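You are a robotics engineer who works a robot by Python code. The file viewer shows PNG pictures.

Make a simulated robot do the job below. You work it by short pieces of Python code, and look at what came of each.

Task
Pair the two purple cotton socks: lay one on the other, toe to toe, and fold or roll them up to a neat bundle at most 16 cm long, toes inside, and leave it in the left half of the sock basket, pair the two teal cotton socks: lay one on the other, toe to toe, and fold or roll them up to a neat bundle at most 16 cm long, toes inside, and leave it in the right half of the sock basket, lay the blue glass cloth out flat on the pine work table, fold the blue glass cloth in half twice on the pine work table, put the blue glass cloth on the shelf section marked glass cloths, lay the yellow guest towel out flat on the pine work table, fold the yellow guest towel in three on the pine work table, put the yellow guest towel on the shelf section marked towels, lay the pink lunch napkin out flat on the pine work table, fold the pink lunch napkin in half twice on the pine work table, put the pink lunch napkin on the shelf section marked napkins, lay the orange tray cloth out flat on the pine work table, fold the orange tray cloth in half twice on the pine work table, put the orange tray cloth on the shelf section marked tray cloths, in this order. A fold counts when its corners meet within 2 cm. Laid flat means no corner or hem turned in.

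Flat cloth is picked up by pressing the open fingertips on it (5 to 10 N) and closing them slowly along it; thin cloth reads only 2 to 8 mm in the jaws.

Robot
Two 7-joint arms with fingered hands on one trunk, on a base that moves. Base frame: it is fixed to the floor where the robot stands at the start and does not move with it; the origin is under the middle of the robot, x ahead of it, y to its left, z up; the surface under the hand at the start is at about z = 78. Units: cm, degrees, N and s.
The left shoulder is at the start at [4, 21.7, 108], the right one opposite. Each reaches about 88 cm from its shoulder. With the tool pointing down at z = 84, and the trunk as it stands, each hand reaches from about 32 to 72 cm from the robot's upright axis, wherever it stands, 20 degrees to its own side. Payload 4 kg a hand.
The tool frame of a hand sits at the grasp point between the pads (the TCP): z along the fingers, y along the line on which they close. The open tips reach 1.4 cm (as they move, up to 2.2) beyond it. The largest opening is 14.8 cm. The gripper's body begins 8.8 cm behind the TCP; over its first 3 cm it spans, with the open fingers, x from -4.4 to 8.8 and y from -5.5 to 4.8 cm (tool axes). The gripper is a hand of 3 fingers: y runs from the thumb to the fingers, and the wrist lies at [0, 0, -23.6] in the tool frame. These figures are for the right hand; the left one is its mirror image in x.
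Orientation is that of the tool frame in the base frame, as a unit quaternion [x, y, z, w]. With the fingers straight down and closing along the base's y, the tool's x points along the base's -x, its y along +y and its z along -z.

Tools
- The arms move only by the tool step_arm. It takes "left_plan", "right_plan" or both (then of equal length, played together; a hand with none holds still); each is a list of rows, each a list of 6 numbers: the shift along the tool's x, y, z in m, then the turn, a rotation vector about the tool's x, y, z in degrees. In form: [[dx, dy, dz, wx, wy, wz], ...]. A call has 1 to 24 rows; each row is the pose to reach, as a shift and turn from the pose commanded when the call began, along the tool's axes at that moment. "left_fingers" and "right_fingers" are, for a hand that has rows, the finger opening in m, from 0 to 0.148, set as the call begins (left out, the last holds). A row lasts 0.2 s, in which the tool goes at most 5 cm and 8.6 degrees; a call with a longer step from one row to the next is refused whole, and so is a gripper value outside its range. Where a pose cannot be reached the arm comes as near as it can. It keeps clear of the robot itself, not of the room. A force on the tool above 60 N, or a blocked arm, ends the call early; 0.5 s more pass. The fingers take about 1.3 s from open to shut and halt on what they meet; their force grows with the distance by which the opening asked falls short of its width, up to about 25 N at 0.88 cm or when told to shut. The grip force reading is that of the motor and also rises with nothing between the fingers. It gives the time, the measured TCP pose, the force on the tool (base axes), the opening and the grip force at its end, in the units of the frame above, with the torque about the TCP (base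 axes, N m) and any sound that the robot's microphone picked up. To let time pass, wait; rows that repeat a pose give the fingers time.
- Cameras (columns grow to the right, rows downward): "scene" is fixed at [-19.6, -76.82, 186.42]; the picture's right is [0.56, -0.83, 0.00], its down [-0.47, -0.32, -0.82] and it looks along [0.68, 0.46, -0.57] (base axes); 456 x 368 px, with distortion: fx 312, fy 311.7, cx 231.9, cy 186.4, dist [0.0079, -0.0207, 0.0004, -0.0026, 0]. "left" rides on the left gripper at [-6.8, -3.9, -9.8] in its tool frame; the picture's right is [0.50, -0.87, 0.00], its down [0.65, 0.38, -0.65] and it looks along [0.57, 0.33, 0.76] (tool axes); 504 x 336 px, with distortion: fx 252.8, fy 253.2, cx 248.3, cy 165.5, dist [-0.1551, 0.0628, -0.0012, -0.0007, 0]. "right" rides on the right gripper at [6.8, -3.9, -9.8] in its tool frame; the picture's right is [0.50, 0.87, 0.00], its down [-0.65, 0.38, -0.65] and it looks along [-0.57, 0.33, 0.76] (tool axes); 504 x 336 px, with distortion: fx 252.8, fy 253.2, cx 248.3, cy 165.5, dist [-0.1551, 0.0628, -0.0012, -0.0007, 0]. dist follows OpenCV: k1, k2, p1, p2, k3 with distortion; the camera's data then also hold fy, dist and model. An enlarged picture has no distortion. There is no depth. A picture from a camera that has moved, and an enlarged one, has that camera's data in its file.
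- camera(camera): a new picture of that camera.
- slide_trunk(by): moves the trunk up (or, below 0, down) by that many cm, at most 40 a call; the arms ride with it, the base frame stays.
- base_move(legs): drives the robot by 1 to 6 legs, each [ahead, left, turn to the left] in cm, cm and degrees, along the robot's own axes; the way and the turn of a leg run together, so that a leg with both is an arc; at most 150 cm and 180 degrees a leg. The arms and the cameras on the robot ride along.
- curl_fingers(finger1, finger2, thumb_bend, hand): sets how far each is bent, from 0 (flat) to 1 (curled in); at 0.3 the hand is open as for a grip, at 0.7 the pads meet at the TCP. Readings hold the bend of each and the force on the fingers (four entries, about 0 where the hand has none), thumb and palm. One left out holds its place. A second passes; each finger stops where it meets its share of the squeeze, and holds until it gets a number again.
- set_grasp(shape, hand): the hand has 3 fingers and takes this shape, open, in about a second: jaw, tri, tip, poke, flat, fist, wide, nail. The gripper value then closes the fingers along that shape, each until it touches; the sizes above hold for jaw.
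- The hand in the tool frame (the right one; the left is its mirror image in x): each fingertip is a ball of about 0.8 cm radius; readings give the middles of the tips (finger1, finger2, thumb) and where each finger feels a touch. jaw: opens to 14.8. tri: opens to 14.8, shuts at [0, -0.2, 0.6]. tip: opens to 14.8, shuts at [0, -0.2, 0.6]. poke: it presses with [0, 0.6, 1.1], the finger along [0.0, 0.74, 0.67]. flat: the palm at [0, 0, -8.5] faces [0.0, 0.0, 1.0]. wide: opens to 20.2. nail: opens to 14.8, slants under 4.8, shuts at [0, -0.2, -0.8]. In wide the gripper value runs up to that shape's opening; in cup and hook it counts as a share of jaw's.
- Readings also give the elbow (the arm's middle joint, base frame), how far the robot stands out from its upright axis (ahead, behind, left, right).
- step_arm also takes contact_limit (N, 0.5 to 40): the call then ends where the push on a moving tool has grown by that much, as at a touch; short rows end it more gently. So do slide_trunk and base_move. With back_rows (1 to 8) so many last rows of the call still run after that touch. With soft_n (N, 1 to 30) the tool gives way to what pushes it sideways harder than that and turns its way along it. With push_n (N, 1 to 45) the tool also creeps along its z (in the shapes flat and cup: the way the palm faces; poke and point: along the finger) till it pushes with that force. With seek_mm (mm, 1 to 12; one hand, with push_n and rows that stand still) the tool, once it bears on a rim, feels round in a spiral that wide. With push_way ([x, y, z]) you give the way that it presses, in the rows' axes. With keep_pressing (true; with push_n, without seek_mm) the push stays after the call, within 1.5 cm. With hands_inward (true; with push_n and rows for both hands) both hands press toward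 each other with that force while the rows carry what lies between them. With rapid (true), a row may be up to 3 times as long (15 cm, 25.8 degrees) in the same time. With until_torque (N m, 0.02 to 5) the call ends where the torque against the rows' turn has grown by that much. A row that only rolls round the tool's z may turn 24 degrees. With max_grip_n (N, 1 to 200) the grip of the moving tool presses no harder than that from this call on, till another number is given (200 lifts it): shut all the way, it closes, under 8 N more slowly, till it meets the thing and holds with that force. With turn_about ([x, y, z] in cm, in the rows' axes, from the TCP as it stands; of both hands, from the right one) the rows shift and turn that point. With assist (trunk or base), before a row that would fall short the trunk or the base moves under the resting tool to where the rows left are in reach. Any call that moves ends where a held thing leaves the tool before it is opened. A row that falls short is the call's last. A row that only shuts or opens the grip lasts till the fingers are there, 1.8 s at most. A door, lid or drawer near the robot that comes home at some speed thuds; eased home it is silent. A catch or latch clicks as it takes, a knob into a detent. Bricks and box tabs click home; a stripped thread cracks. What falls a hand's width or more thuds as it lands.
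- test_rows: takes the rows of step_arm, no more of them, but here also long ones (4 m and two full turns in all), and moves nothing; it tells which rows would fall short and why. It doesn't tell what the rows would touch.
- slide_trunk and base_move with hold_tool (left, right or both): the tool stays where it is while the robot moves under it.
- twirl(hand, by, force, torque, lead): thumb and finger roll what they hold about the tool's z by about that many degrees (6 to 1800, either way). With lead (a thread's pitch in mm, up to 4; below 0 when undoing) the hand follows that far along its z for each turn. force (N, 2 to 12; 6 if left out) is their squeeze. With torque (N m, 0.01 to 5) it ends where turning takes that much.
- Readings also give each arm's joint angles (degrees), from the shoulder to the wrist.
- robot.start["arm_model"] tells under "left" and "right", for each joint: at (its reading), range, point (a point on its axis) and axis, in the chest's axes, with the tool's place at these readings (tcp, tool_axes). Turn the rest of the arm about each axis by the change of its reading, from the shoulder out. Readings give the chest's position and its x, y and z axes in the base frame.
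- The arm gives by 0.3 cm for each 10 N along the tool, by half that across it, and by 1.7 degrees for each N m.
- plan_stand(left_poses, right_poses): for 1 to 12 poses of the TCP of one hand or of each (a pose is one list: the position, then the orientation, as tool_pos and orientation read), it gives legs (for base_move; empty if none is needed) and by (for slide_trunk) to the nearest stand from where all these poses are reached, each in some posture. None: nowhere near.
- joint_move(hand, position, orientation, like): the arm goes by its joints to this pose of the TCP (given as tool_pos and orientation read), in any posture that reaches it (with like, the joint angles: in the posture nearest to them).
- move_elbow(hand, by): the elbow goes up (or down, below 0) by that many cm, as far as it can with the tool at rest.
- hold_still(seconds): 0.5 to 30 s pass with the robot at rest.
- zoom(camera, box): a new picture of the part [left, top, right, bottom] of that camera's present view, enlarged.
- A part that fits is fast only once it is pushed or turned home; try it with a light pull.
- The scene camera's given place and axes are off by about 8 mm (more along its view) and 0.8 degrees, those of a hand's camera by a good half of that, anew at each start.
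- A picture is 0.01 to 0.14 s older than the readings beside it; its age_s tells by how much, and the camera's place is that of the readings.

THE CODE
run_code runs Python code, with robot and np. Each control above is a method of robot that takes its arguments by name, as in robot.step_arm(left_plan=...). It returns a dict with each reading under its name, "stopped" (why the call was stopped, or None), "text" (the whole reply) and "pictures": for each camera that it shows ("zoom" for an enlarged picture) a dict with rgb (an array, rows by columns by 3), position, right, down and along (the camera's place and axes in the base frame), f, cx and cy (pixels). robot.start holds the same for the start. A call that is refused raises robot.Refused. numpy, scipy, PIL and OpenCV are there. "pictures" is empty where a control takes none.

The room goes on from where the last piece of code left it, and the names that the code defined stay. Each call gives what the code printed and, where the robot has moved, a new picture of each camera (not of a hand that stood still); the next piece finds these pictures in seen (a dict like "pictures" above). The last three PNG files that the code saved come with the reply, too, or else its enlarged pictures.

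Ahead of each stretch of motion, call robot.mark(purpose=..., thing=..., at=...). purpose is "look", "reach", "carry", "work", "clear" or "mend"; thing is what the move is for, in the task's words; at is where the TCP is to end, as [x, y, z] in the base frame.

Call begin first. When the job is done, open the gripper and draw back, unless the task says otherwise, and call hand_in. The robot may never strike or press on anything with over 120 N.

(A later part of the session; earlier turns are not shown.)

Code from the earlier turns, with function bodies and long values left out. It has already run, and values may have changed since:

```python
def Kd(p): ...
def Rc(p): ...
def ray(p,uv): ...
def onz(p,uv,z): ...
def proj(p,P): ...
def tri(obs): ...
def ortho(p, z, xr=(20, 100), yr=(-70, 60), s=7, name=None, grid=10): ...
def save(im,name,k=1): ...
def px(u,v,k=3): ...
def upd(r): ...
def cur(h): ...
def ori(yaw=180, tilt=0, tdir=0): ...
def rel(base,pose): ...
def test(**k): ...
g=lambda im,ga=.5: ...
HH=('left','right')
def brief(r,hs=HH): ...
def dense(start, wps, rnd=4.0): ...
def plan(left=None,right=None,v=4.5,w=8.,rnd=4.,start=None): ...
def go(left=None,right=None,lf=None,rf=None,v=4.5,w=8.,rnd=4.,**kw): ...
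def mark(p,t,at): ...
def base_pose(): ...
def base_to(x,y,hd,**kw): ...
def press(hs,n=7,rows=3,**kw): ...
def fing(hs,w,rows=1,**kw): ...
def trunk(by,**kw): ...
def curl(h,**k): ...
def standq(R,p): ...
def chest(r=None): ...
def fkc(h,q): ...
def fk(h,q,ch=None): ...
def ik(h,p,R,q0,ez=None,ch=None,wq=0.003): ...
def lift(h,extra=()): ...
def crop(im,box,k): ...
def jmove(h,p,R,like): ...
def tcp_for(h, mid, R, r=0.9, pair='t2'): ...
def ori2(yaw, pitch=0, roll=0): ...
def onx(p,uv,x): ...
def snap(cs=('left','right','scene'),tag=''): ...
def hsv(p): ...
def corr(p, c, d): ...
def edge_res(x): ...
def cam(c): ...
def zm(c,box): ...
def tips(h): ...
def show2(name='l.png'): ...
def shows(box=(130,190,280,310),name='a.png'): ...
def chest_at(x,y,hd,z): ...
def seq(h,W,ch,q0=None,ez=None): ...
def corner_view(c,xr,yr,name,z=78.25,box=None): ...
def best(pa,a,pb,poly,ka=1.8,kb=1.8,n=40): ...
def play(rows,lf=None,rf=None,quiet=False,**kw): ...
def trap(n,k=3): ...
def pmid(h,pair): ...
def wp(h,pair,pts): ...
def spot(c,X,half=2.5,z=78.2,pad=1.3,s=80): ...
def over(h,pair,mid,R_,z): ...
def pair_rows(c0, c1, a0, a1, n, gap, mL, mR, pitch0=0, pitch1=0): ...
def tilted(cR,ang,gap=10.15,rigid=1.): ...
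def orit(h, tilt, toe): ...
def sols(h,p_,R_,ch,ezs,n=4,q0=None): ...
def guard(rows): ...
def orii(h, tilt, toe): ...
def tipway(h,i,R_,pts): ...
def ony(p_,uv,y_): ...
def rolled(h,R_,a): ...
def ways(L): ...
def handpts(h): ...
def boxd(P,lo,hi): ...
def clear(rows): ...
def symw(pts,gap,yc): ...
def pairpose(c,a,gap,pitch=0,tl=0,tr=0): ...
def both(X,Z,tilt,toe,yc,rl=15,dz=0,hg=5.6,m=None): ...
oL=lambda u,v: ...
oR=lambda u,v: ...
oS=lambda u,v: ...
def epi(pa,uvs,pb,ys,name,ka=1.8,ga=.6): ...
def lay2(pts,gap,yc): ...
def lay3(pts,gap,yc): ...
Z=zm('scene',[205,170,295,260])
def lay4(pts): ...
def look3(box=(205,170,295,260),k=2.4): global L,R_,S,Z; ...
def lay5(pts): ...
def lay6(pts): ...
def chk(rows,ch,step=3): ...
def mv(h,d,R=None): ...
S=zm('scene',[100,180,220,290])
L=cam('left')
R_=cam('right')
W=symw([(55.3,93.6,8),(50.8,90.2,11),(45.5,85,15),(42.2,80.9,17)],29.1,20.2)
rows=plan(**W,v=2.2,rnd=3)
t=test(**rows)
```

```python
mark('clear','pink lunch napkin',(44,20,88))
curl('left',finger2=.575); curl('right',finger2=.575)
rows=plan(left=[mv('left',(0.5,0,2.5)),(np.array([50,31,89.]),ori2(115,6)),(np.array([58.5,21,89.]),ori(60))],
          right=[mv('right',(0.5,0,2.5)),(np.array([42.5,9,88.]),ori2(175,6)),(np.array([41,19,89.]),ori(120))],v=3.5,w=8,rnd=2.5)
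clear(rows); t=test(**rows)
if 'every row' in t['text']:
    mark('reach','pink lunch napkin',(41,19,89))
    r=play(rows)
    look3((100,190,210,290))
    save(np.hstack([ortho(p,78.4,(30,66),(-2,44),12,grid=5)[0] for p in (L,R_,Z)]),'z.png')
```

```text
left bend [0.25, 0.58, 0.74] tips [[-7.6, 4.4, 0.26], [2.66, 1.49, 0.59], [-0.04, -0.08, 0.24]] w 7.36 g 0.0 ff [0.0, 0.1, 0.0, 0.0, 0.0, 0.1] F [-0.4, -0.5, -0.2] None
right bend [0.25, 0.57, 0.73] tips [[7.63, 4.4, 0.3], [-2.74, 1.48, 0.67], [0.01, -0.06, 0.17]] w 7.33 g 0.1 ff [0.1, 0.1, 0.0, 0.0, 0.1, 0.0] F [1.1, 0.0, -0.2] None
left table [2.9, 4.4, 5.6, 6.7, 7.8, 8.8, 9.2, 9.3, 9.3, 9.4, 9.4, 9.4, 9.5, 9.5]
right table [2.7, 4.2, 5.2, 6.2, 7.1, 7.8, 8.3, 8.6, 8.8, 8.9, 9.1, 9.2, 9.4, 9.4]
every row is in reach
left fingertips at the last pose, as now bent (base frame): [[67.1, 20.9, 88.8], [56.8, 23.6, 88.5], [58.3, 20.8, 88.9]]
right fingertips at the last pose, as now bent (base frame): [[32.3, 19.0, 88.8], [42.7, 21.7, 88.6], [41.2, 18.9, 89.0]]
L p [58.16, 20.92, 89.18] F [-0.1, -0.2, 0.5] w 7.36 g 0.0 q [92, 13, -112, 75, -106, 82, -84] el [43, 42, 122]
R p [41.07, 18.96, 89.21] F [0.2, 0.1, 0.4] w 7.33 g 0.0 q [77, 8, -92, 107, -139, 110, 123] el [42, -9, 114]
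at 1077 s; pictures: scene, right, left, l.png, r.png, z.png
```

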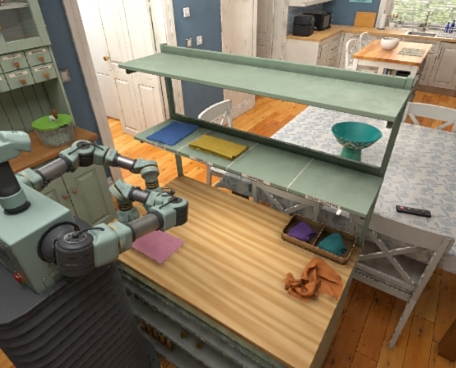

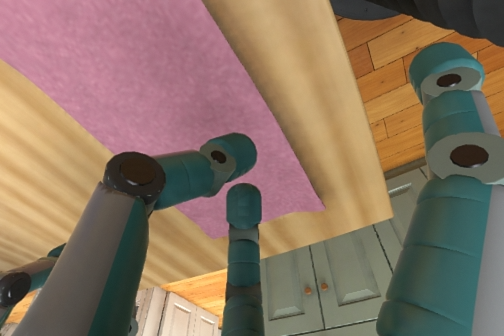

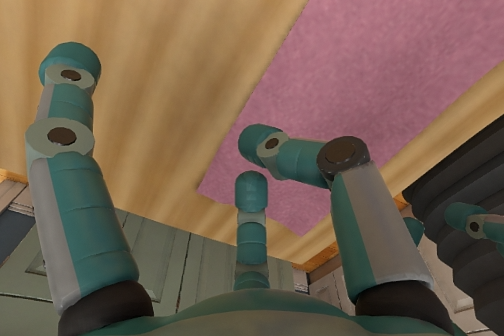

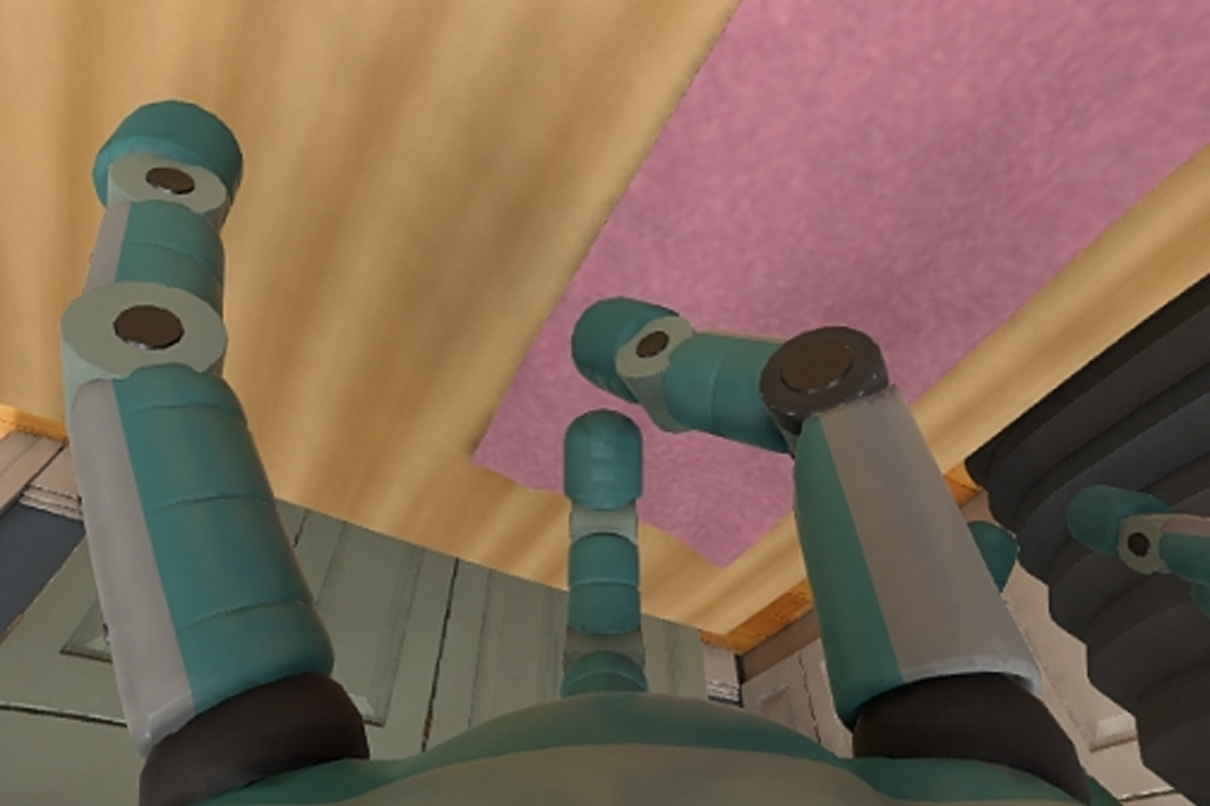

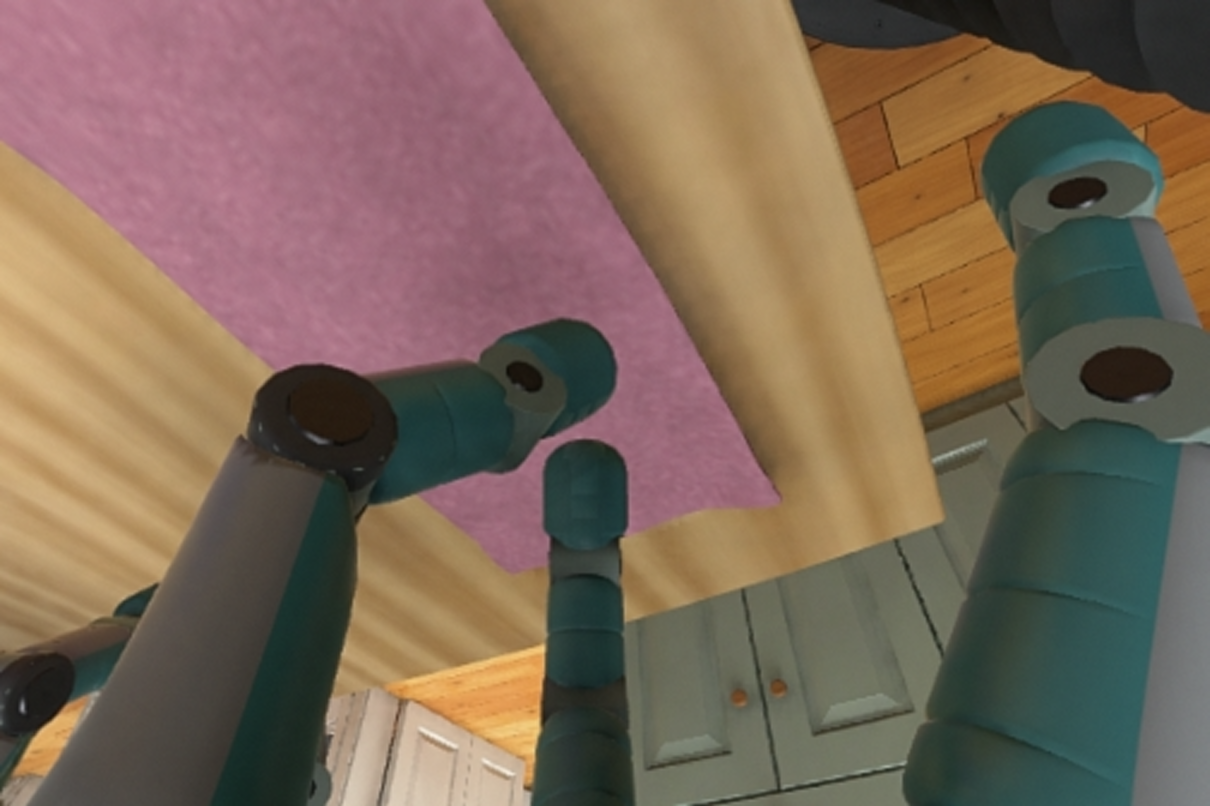

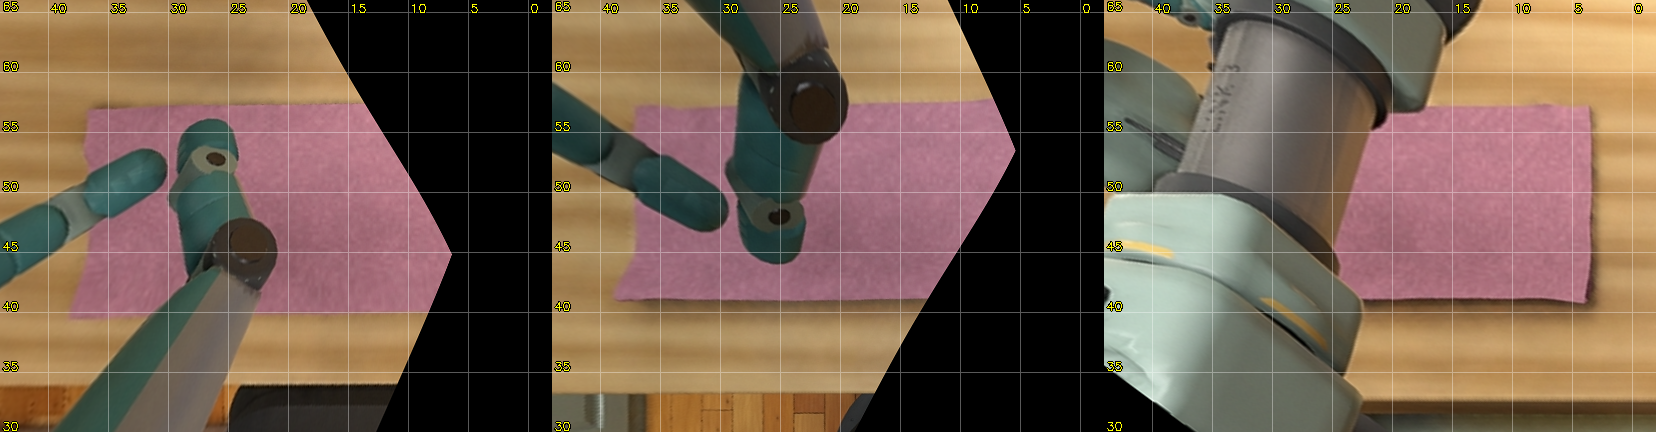

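```python
print(tri([(L,px(726,566,2.4)),(R_,px(781,500,2.4))])); print(tri([(L,px(471,459,2.4)),(R_,px(510,573,2.4))]))
Zs=zm('scene',[145,225,195,275]); save(Zs['rgb'],'z.png',2)
Zl=zm('left',[170,160,250,220]); save(Zl['rgb'],'l.png',1.5)
```

```text
(array([40.74, 36.68, 79.72]), [0.1611419210542789, 0.16114192105426275])
(array([56.87, 36.49, 78.58]), [0.12237505199789864, 0.12237505199788942])
at 1077 s; pictures: z.png, l.png
```

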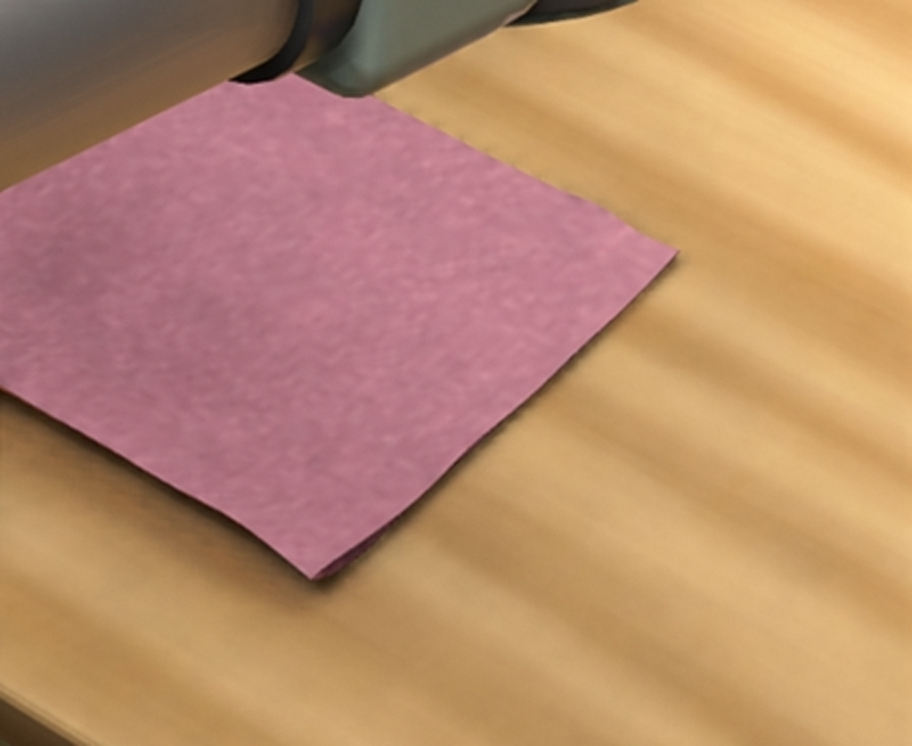

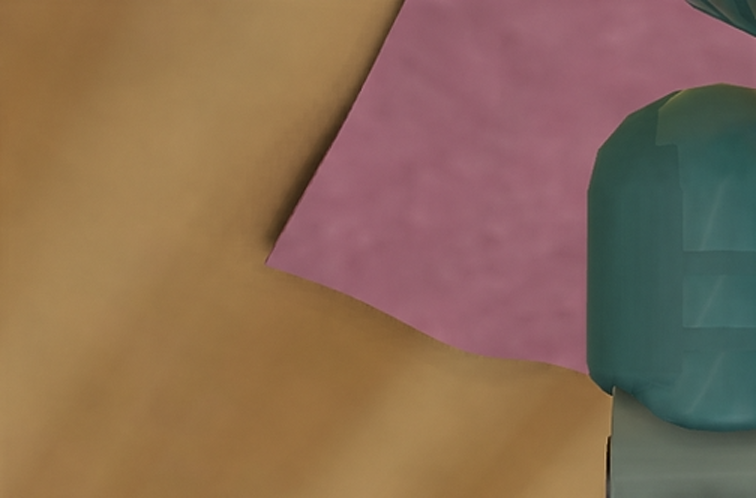

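```python
curl('left',thumb_bend=.575); curl('right',thumb_bend=.575)
mark('reach','pink lunch napkin',(41,20.1,79.7))
go(left=[(over('left','t2',(55.6,20.05),ori(60),83),ori(60))],right=[(over('right','t2',(42.6,20.1),ori(120),80.3),ori(120))],v=3)
r=press('right',8,5); print(tips('right').round(1))
mark('work','pink lunch napkin',(41,20.1,79.7))
curl('right',finger2=.745,thumb_bend=.745)
look3((100,190,210,290))
save(np.hstack([ortho(p,78.5,(30,66),(-2,44),12,grid=5)[0] for p in (L,R_,Z)]),'z.png')
```

```text
left bend [0.25, 0.58, 0.57] tips [[-7.6, 4.4, 0.26], [2.71, 1.48, 0.6], [0.01, -3.21, 0.53]] w 9.25 g 0.1 ff [0.0, 0.0, 0.0, 0.0, 0.0, 0.1] F [0.6, -0.3, 0.1] None
right bend [0.25, 0.57, 0.58] tips [[7.63, 4.4, 0.3], [-2.66, 1.55, 0.58], [0.08, -3.11, 0.6]] w 9.16 g 0.1 ff [0.0, 0.0, 0.0, 0.1, 0.1, 0.1] F [-0.3, -0.2, -0.1] None
L p [57.35, 19.98, 82.99] F [-0.7, -0.4, 0.0] w 9.29 g 0.1 q [86, 11, -113, 73, -109, 77, -80] el [42, 41, 118]
R p [41.09, 20.09, 80.25] F [0.4, 1.0, -0.2] w 9.21 g 0.0 q [68, 6, -97, 98, -145, 102, 122] el [40, -7, 108]
R p [41.21, 20.29, 79.56] F [-0.5, -0.2, 9.9] w 9.18 g 0.0 q [67, 6, -97, 97, -146, 101, 122] el [40, -7, 108]
[[32.4 20.3 79.2]
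 [42.8 23.  79.1]
 [42.7 17.6 79. ]]
right bend [0.25, 0.67, 0.71] tips [[7.63, 4.4, 0.3], [-1.17, 0.7, 0.45], [-0.1, -0.4, 0.34]] w 7.5 g 0.1 ff [0.0, 0.0, 0.0, 0.0, 0.0, 0.1] F [2.3, 0.4, 6.6] None
at 1083 s; pictures: scene, right, left, l.png, r.png, z.png
```

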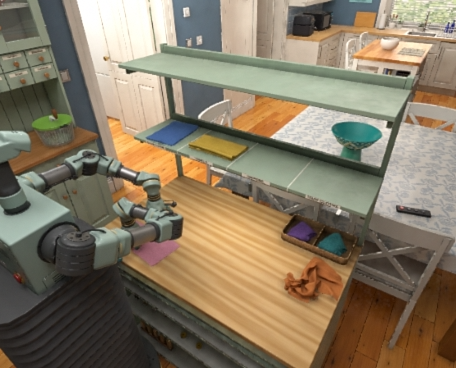

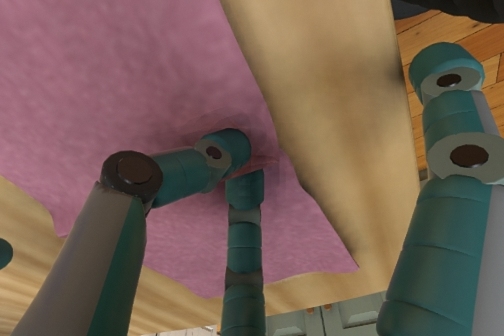

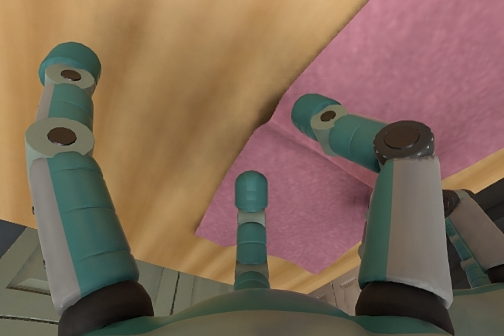

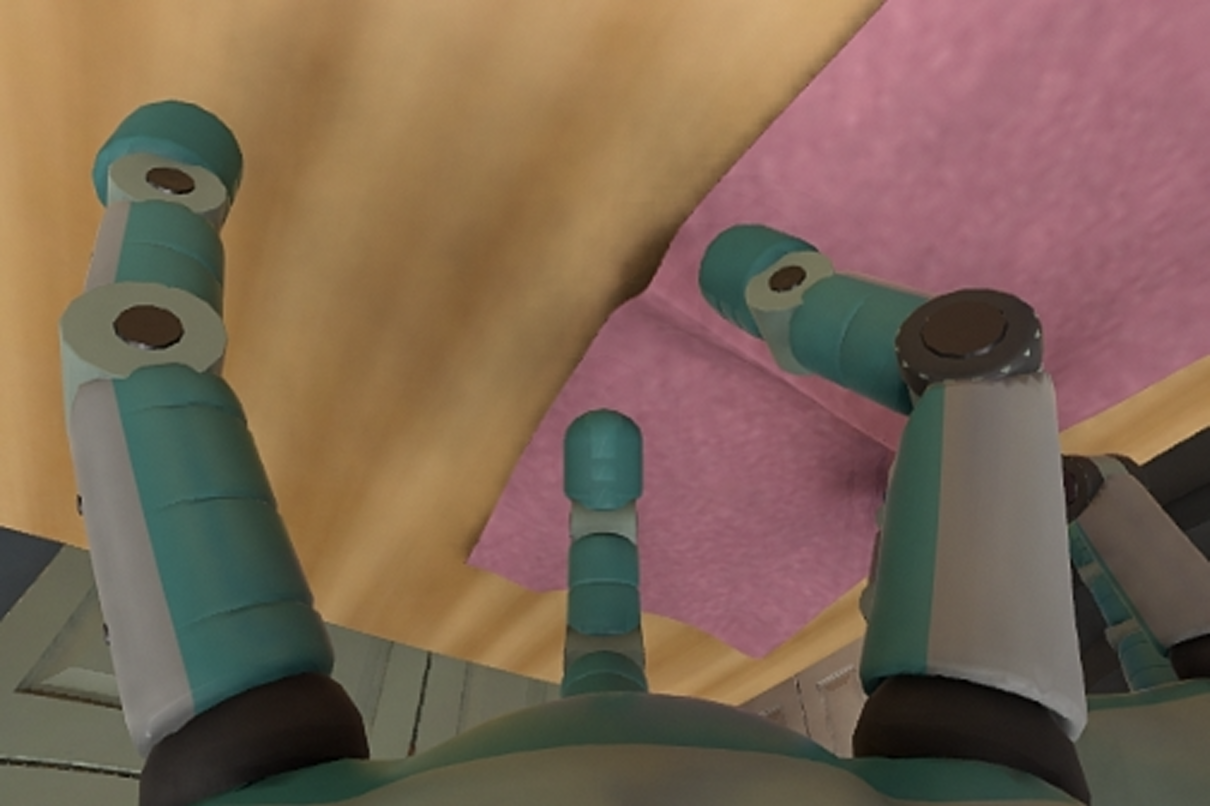

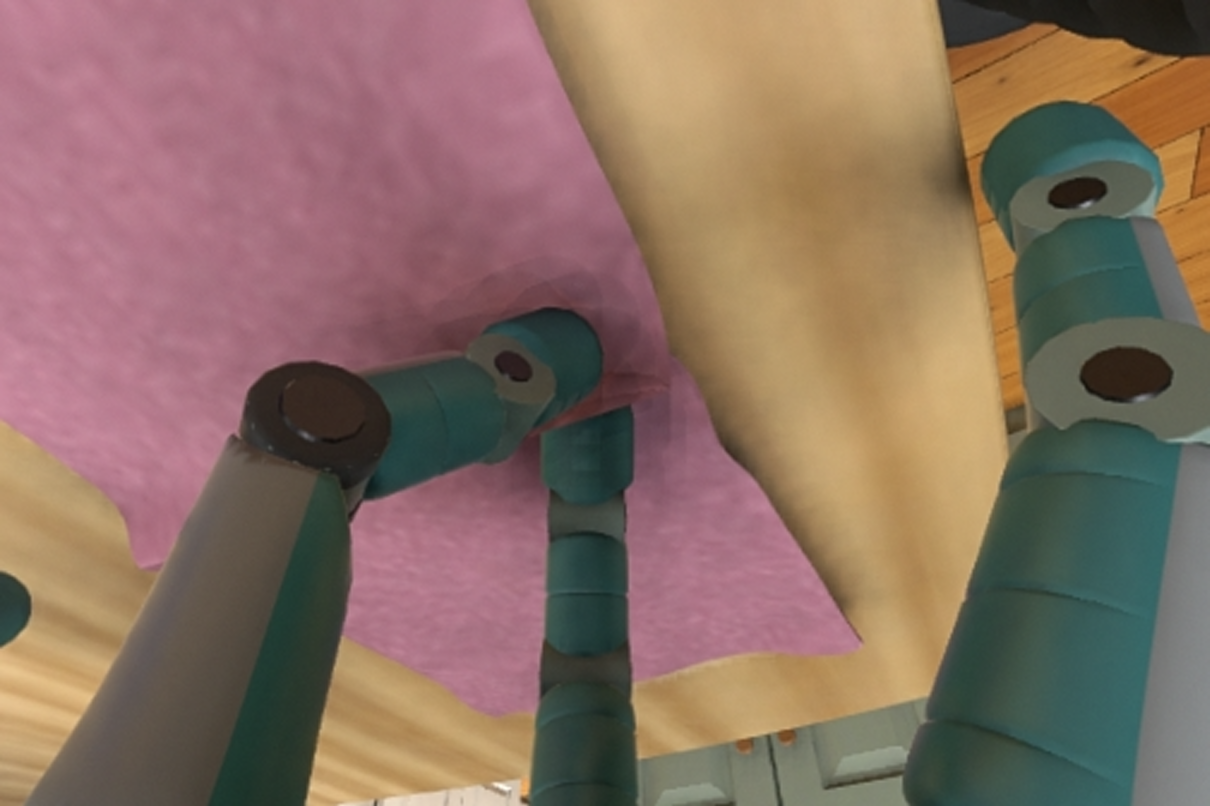

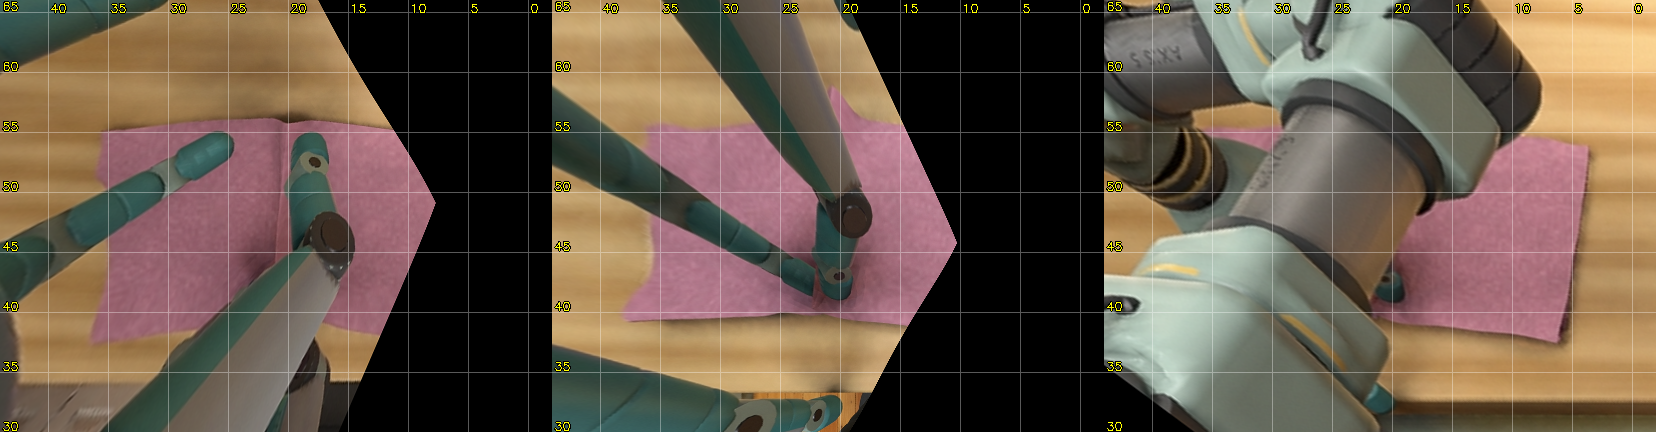

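```python
Zr=zm('right',[210,110,330,210]); save(Zr['rgb'],'r.png',2)
print(tri([(L,px(648,288,2.4)),(R_,px(138,568,2.4))]))
print(tri([(L,px(467,562,2.4)),(R_,px(495,716,2.4))]),tri([(L,px(758,658,2.4)),(R_,px(863,641,2.4))]))
save(Z['rgb'],'z.png',2)
```

```text
(array([56.13, 19.61, 79.77]), [0.1601503178227856, 0.1601503178227854])
(array([54.97, 35.48, 78.61]), [0.1374561004792539, 0.13745610047923174]) (array([38.97, 34.99, 79.5 ]), [0.09511671557572467, 0.09511671557571363])
at 1083 s; pictures: r.png, z.png
```

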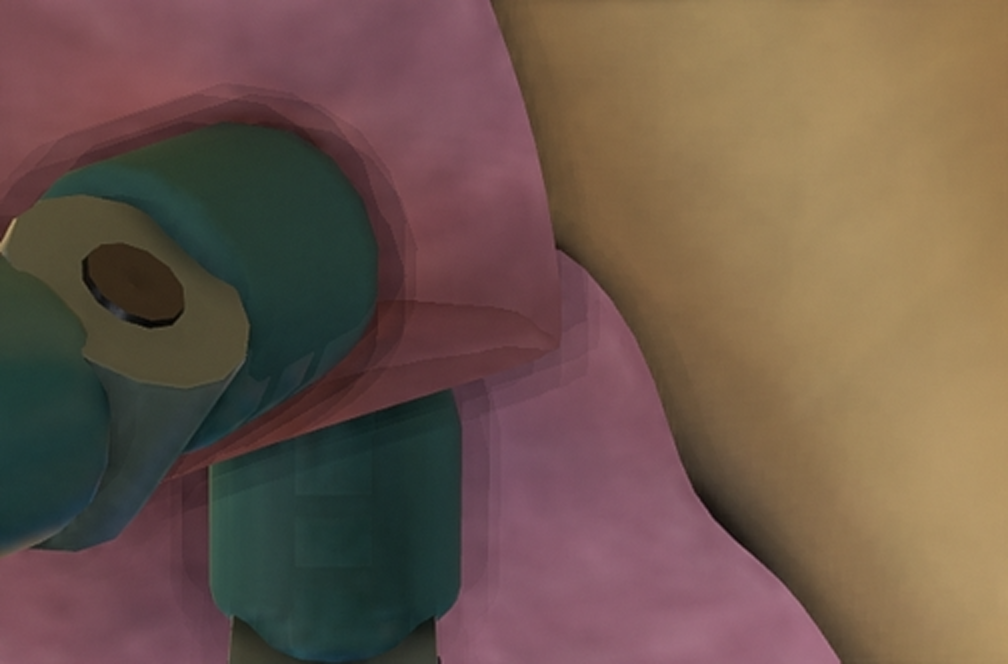

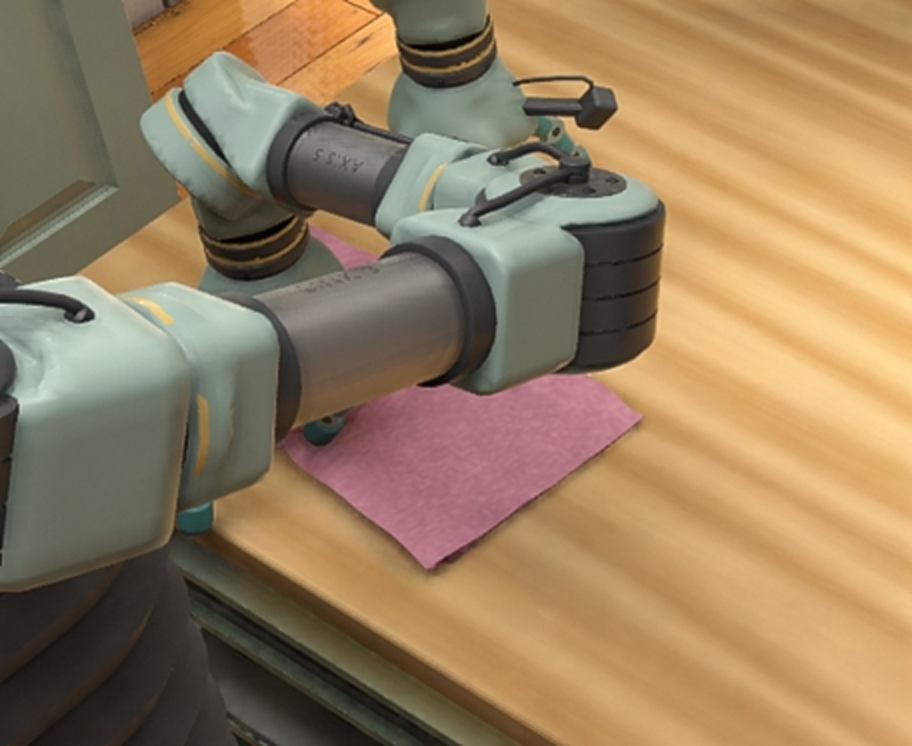

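```python
mark('reach','pink lunch napkin',(55.6,19.6,79.7))
go(left=[(over('left','t2',(54.1,19.65),ori(60),80.2),ori(60))],v=2)
r=press('left',8,5); print(tips('left').round(1))
mark('work','pink lunch napkin',(55.6,19.6,79.7))
go(right=[mv('right',(1.2,0,.7))],v=1)
curl('left',finger2=.745,thumb_bend=.745)
look3((100,190,210,290))
for h in HH: print(h,(cur(h)[0]+cur(h)[1].apply(pmid(h,'t2'))).round(2))
```

```text
L p [55.59, 19.79, 80.26] F [0.3, -0.5, 0.8] w 9.29 g 0.0 q [83, 11, -114, 75, -112, 75, -75] el [42, 41, 116]
L p [55.62, 19.72, 79.5] F [-1.4, -0.3, 10.1] w 9.29 g 0.1 q [82, 11, -114, 74, -111, 74, -76] el [42, 41, 116]
[[64.4 19.7 79.2]
 [54.  22.3 79. ]
 [54.  16.9 79. ]]
R p [42.23, 20.23, 80.03] F [-0.9, 1.1, -0.3] w 7.52 g 0.0 q [68, 6, -96, 95, -144, 101, 120] el [40, -7, 108]
left bend [0.25, 0.67, 0.71] tips [[-7.6, 4.4, 0.26], [1.14, 0.81, 0.47], [0.0, -0.44, 0.46]] w 7.59 g 0.0 ff [0.1, 0.0, 0.0, 0.1, 0.0, 0.0] F [-2.6, 0.8, 7.3] None
left [55.11 20.27 79.04]
right [42.66 20.62 79.5 ]
at 1089 s; pictures: scene, right, left, z.png, l.png, r.png
```

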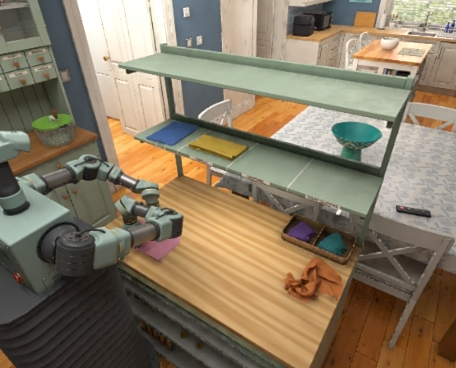

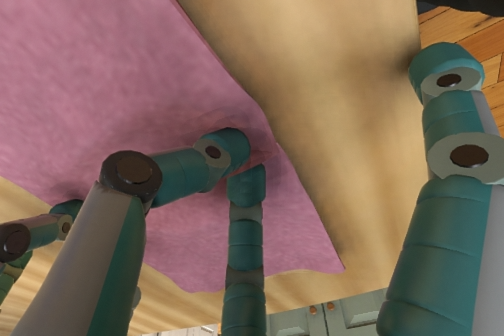

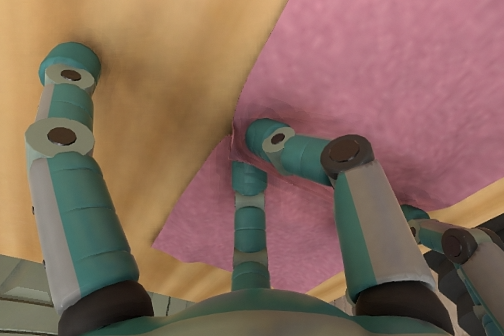

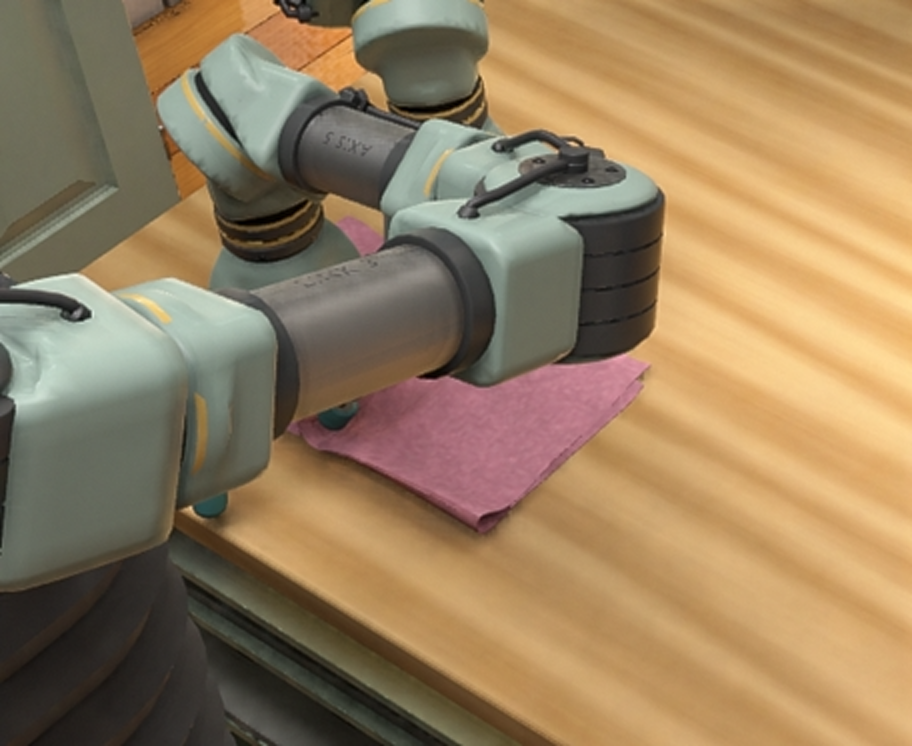

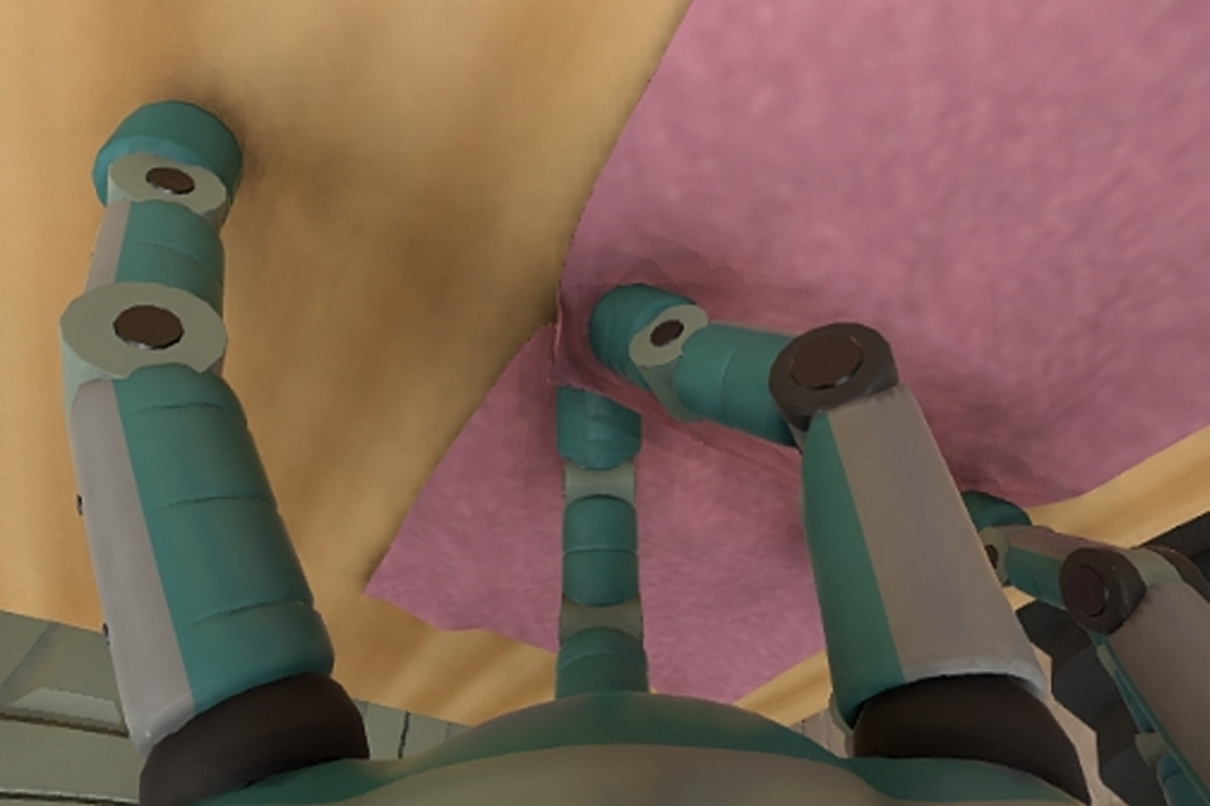

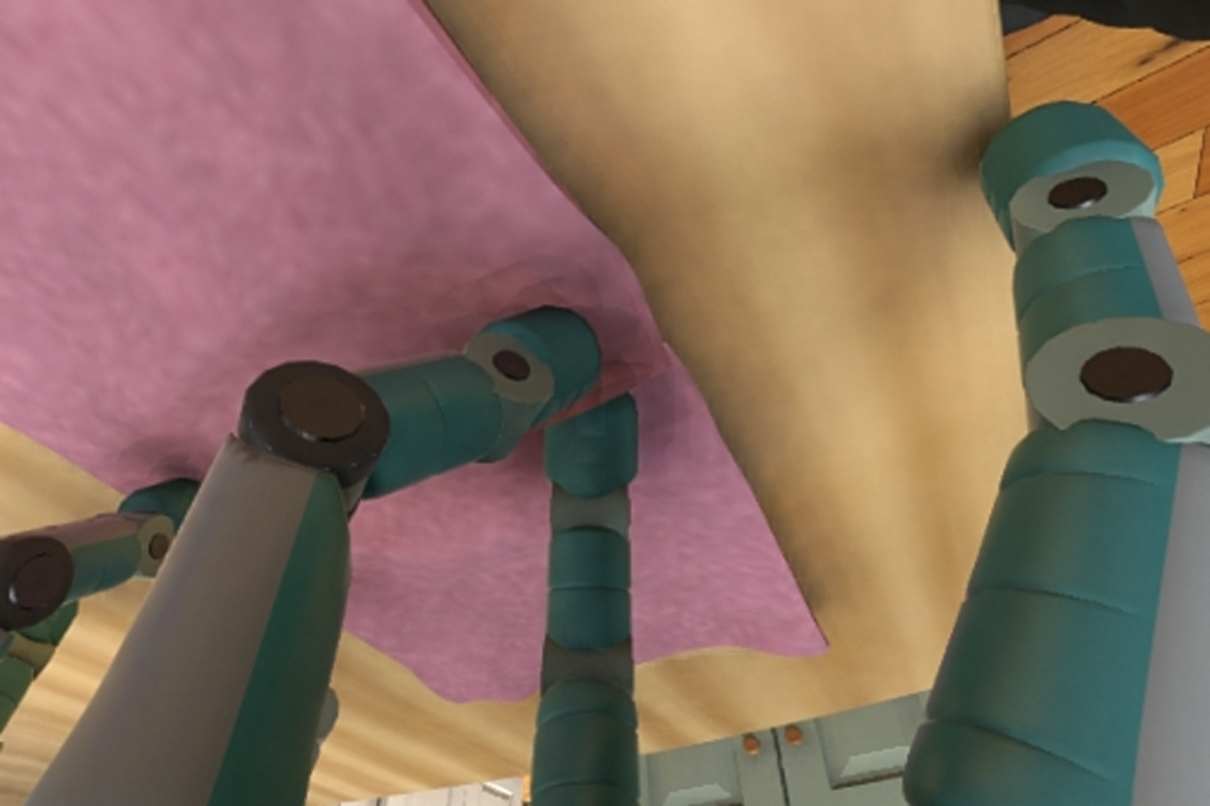

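```python
mL=pmid('left','t2'); mR=pmid('right','t2')
mark('work','pink lunch napkin',(50,17,96))
W=ways([pairpose((48.9,20.4,81.5),180,12.45),pairpose((48.9,20.3,90),180,12.45),pairpose((49.5,19.5,96),190,12.45),pairpose((51,17,97),235,12.45,3),pairpose((53.5,15,96.3),270,12.45,6)])
rows=plan(**W,v=2.6,w=7,rnd=3); clear(rows); print(len(rows['left'])); t=test(**rows)
if 'every row' in t['text']:
    play(rows); look3((100,170,210,280))
```

```text
left table [1.6, 4.2, 6.8, 9.4, 11.9, 14.4, 16.5, 17.0, 17.3, 17.5, 17.7, 17.8, 17.8, 17.8, 17.8, 17.7, 17.5, 17.4, 17.3]
right table [1.7, 4.1, 6.7, 9.3, 11.9, 14.4, 16.5, 17.0, 17.4, 17.5, 17.7, 17.8, 17.9, 17.9, 17.8, 17.6, 17.5, 17.3, 17.3]
19
every row is in reach
left fingertips at the last pose, as now bent (base frame): [[53.9, 30.5, 96.1], [52.6, 21.0, 95.8], [54.4, 21.4, 96.1]]
right fingertips at the last pose, as now bent (base frame): [[53.8, -0.3, 96.5], [52.8, 8.9, 96.0], [54.3, 8.7, 96.4]]
L p [53.85, 21.61, 96.52] F [0.2, -0.9, -1.2] w 7.65 g 0.1 q [97, 22, -104, 98, -118, 91, 20] el [41, 47, 126]
R p [54.06, 8.39, 96.67] F [0.6, 1.9, -0.2] w 7.53 g 0.0 q [97, 21, -103, 98, -120, 93, 19] el [41, -17, 126]
at 1094 s; pictures: scene, right, left, z.png, l.png, r.png
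```

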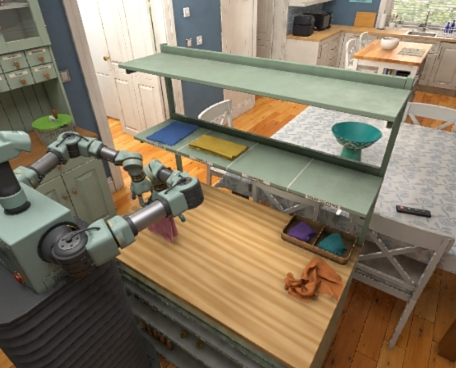

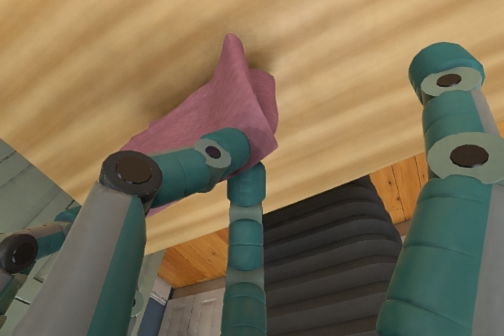

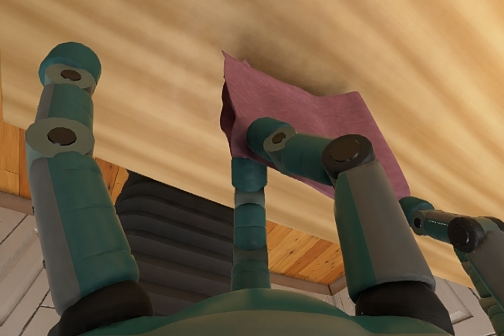

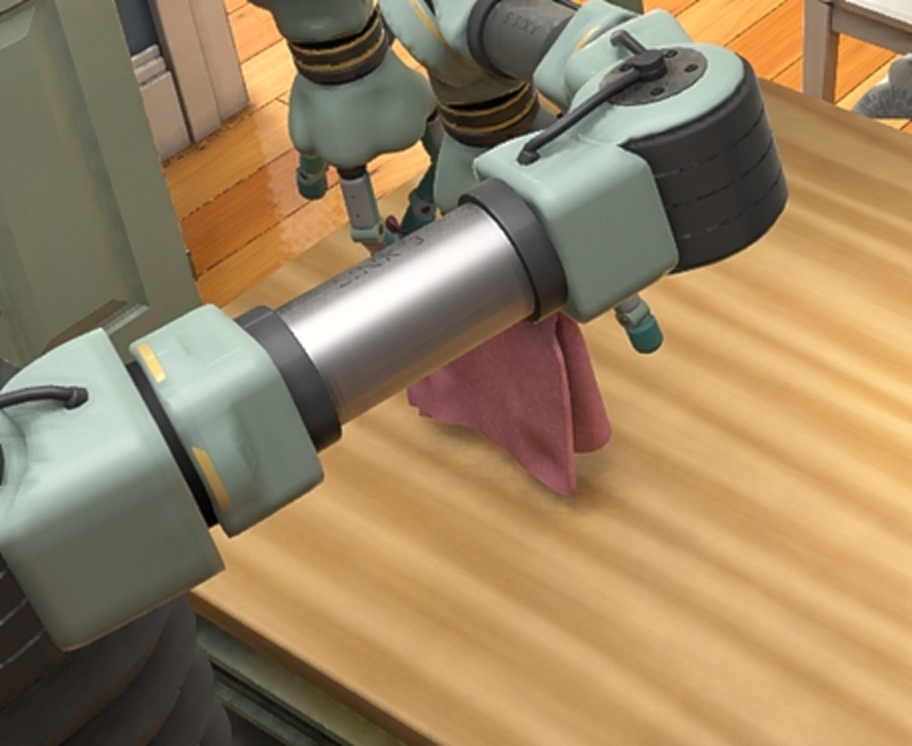

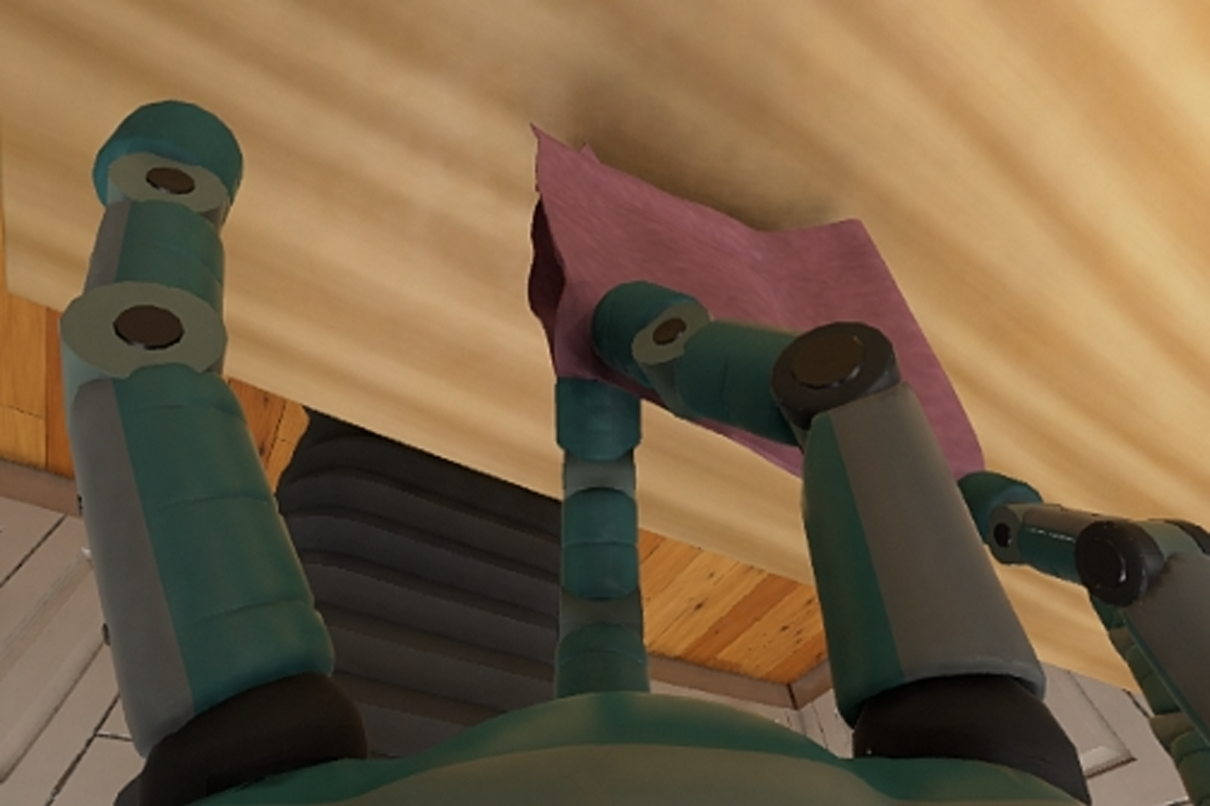

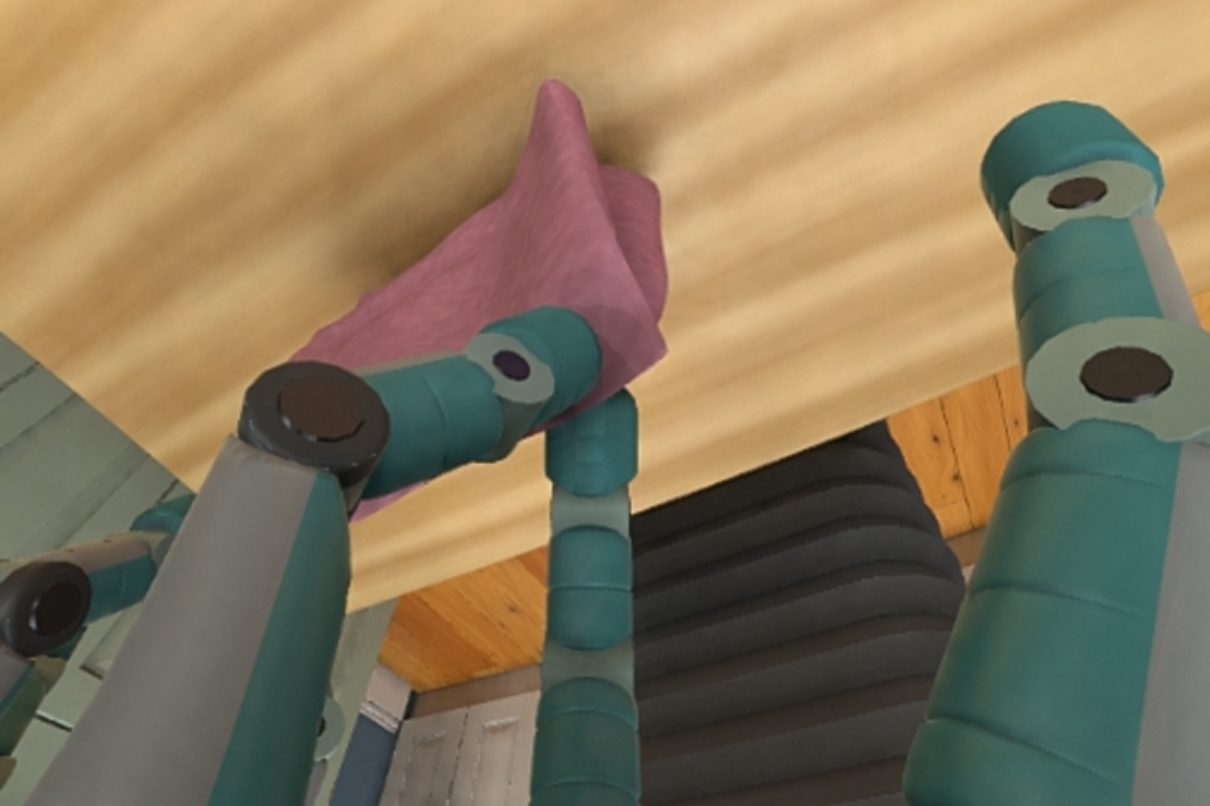

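```python
print(tri([(Z,px(570,493,2)),(R_,px(655,182,2.4))]),tri([(Z,px(608,440,2)),(R_,px(552,80,2.4))]))
mark('work','pink lunch napkin',(36,15,81.5))
W=ways([pairpose((51,15,94.3),270,12.4,7),pairpose((45.5,15,90.9),270,12.4,8),pairpose((39.9,15,85.4),270,12.4,8),pairpose((36.1,15,81.3),270,12.4,8)])
rows=plan(**W,v=2.0,w=7,rnd=3); clear(rows); print(len(rows['left'])); t=test(**rows)
if 'every row' in t['text']:
    play(rows); look3((100,190,210,290))
    save(np.hstack([ortho(p,78.8,(28,58),(0,30),16,grid=5)[0] for p in (L,R_,Z)]),'z.png')
```

```text
(array([52.27,  7.01, 80.  ]), [0.14281614348343635, 0.14281614348344648]) (array([58.05,  8.76, 79.49]), [0.1015689187329831, 0.10156891873298438])
left table [16.5, 15.5, 14.5, 13.4, 12.4, 11.2, 9.9, 8.5, 7.2, 5.8, 4.4, 2.9, 2.3]
right table [16.5, 15.4, 14.4, 13.4, 12.3, 11.1, 9.8, 8.5, 7.1, 5.7, 4.3, 2.9, 2.3]
13
every row is in reach
left fingertips at the last pose, as now bent (base frame): [[36.6, 30.5, 81.4], [35.6, 21.2, 81.0], [37.1, 21.4, 81.4]]
right fingertips at the last pose, as now bent (base frame): [[36.1, -0.4, 81.7], [35.0, 8.9, 81.3], [36.5, 8.7, 81.7]]
L p [36.63, 21.56, 81.62] F [-0.4, -1.6, -1.2] w 7.65 g 0.0 q [79, 21, -115, 127, -152, 92, 57] el [40, 47, 114]
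R p [36.11, 8.35, 81.97] F [0.0, 1.6, -0.2] w 7.53 g 0.0 q [78, 21, -114, 127, -152, 93, 56] el [40, -17, 114]
at 1098 s; pictures: scene, right, left, l.png, r.png, z.png
```

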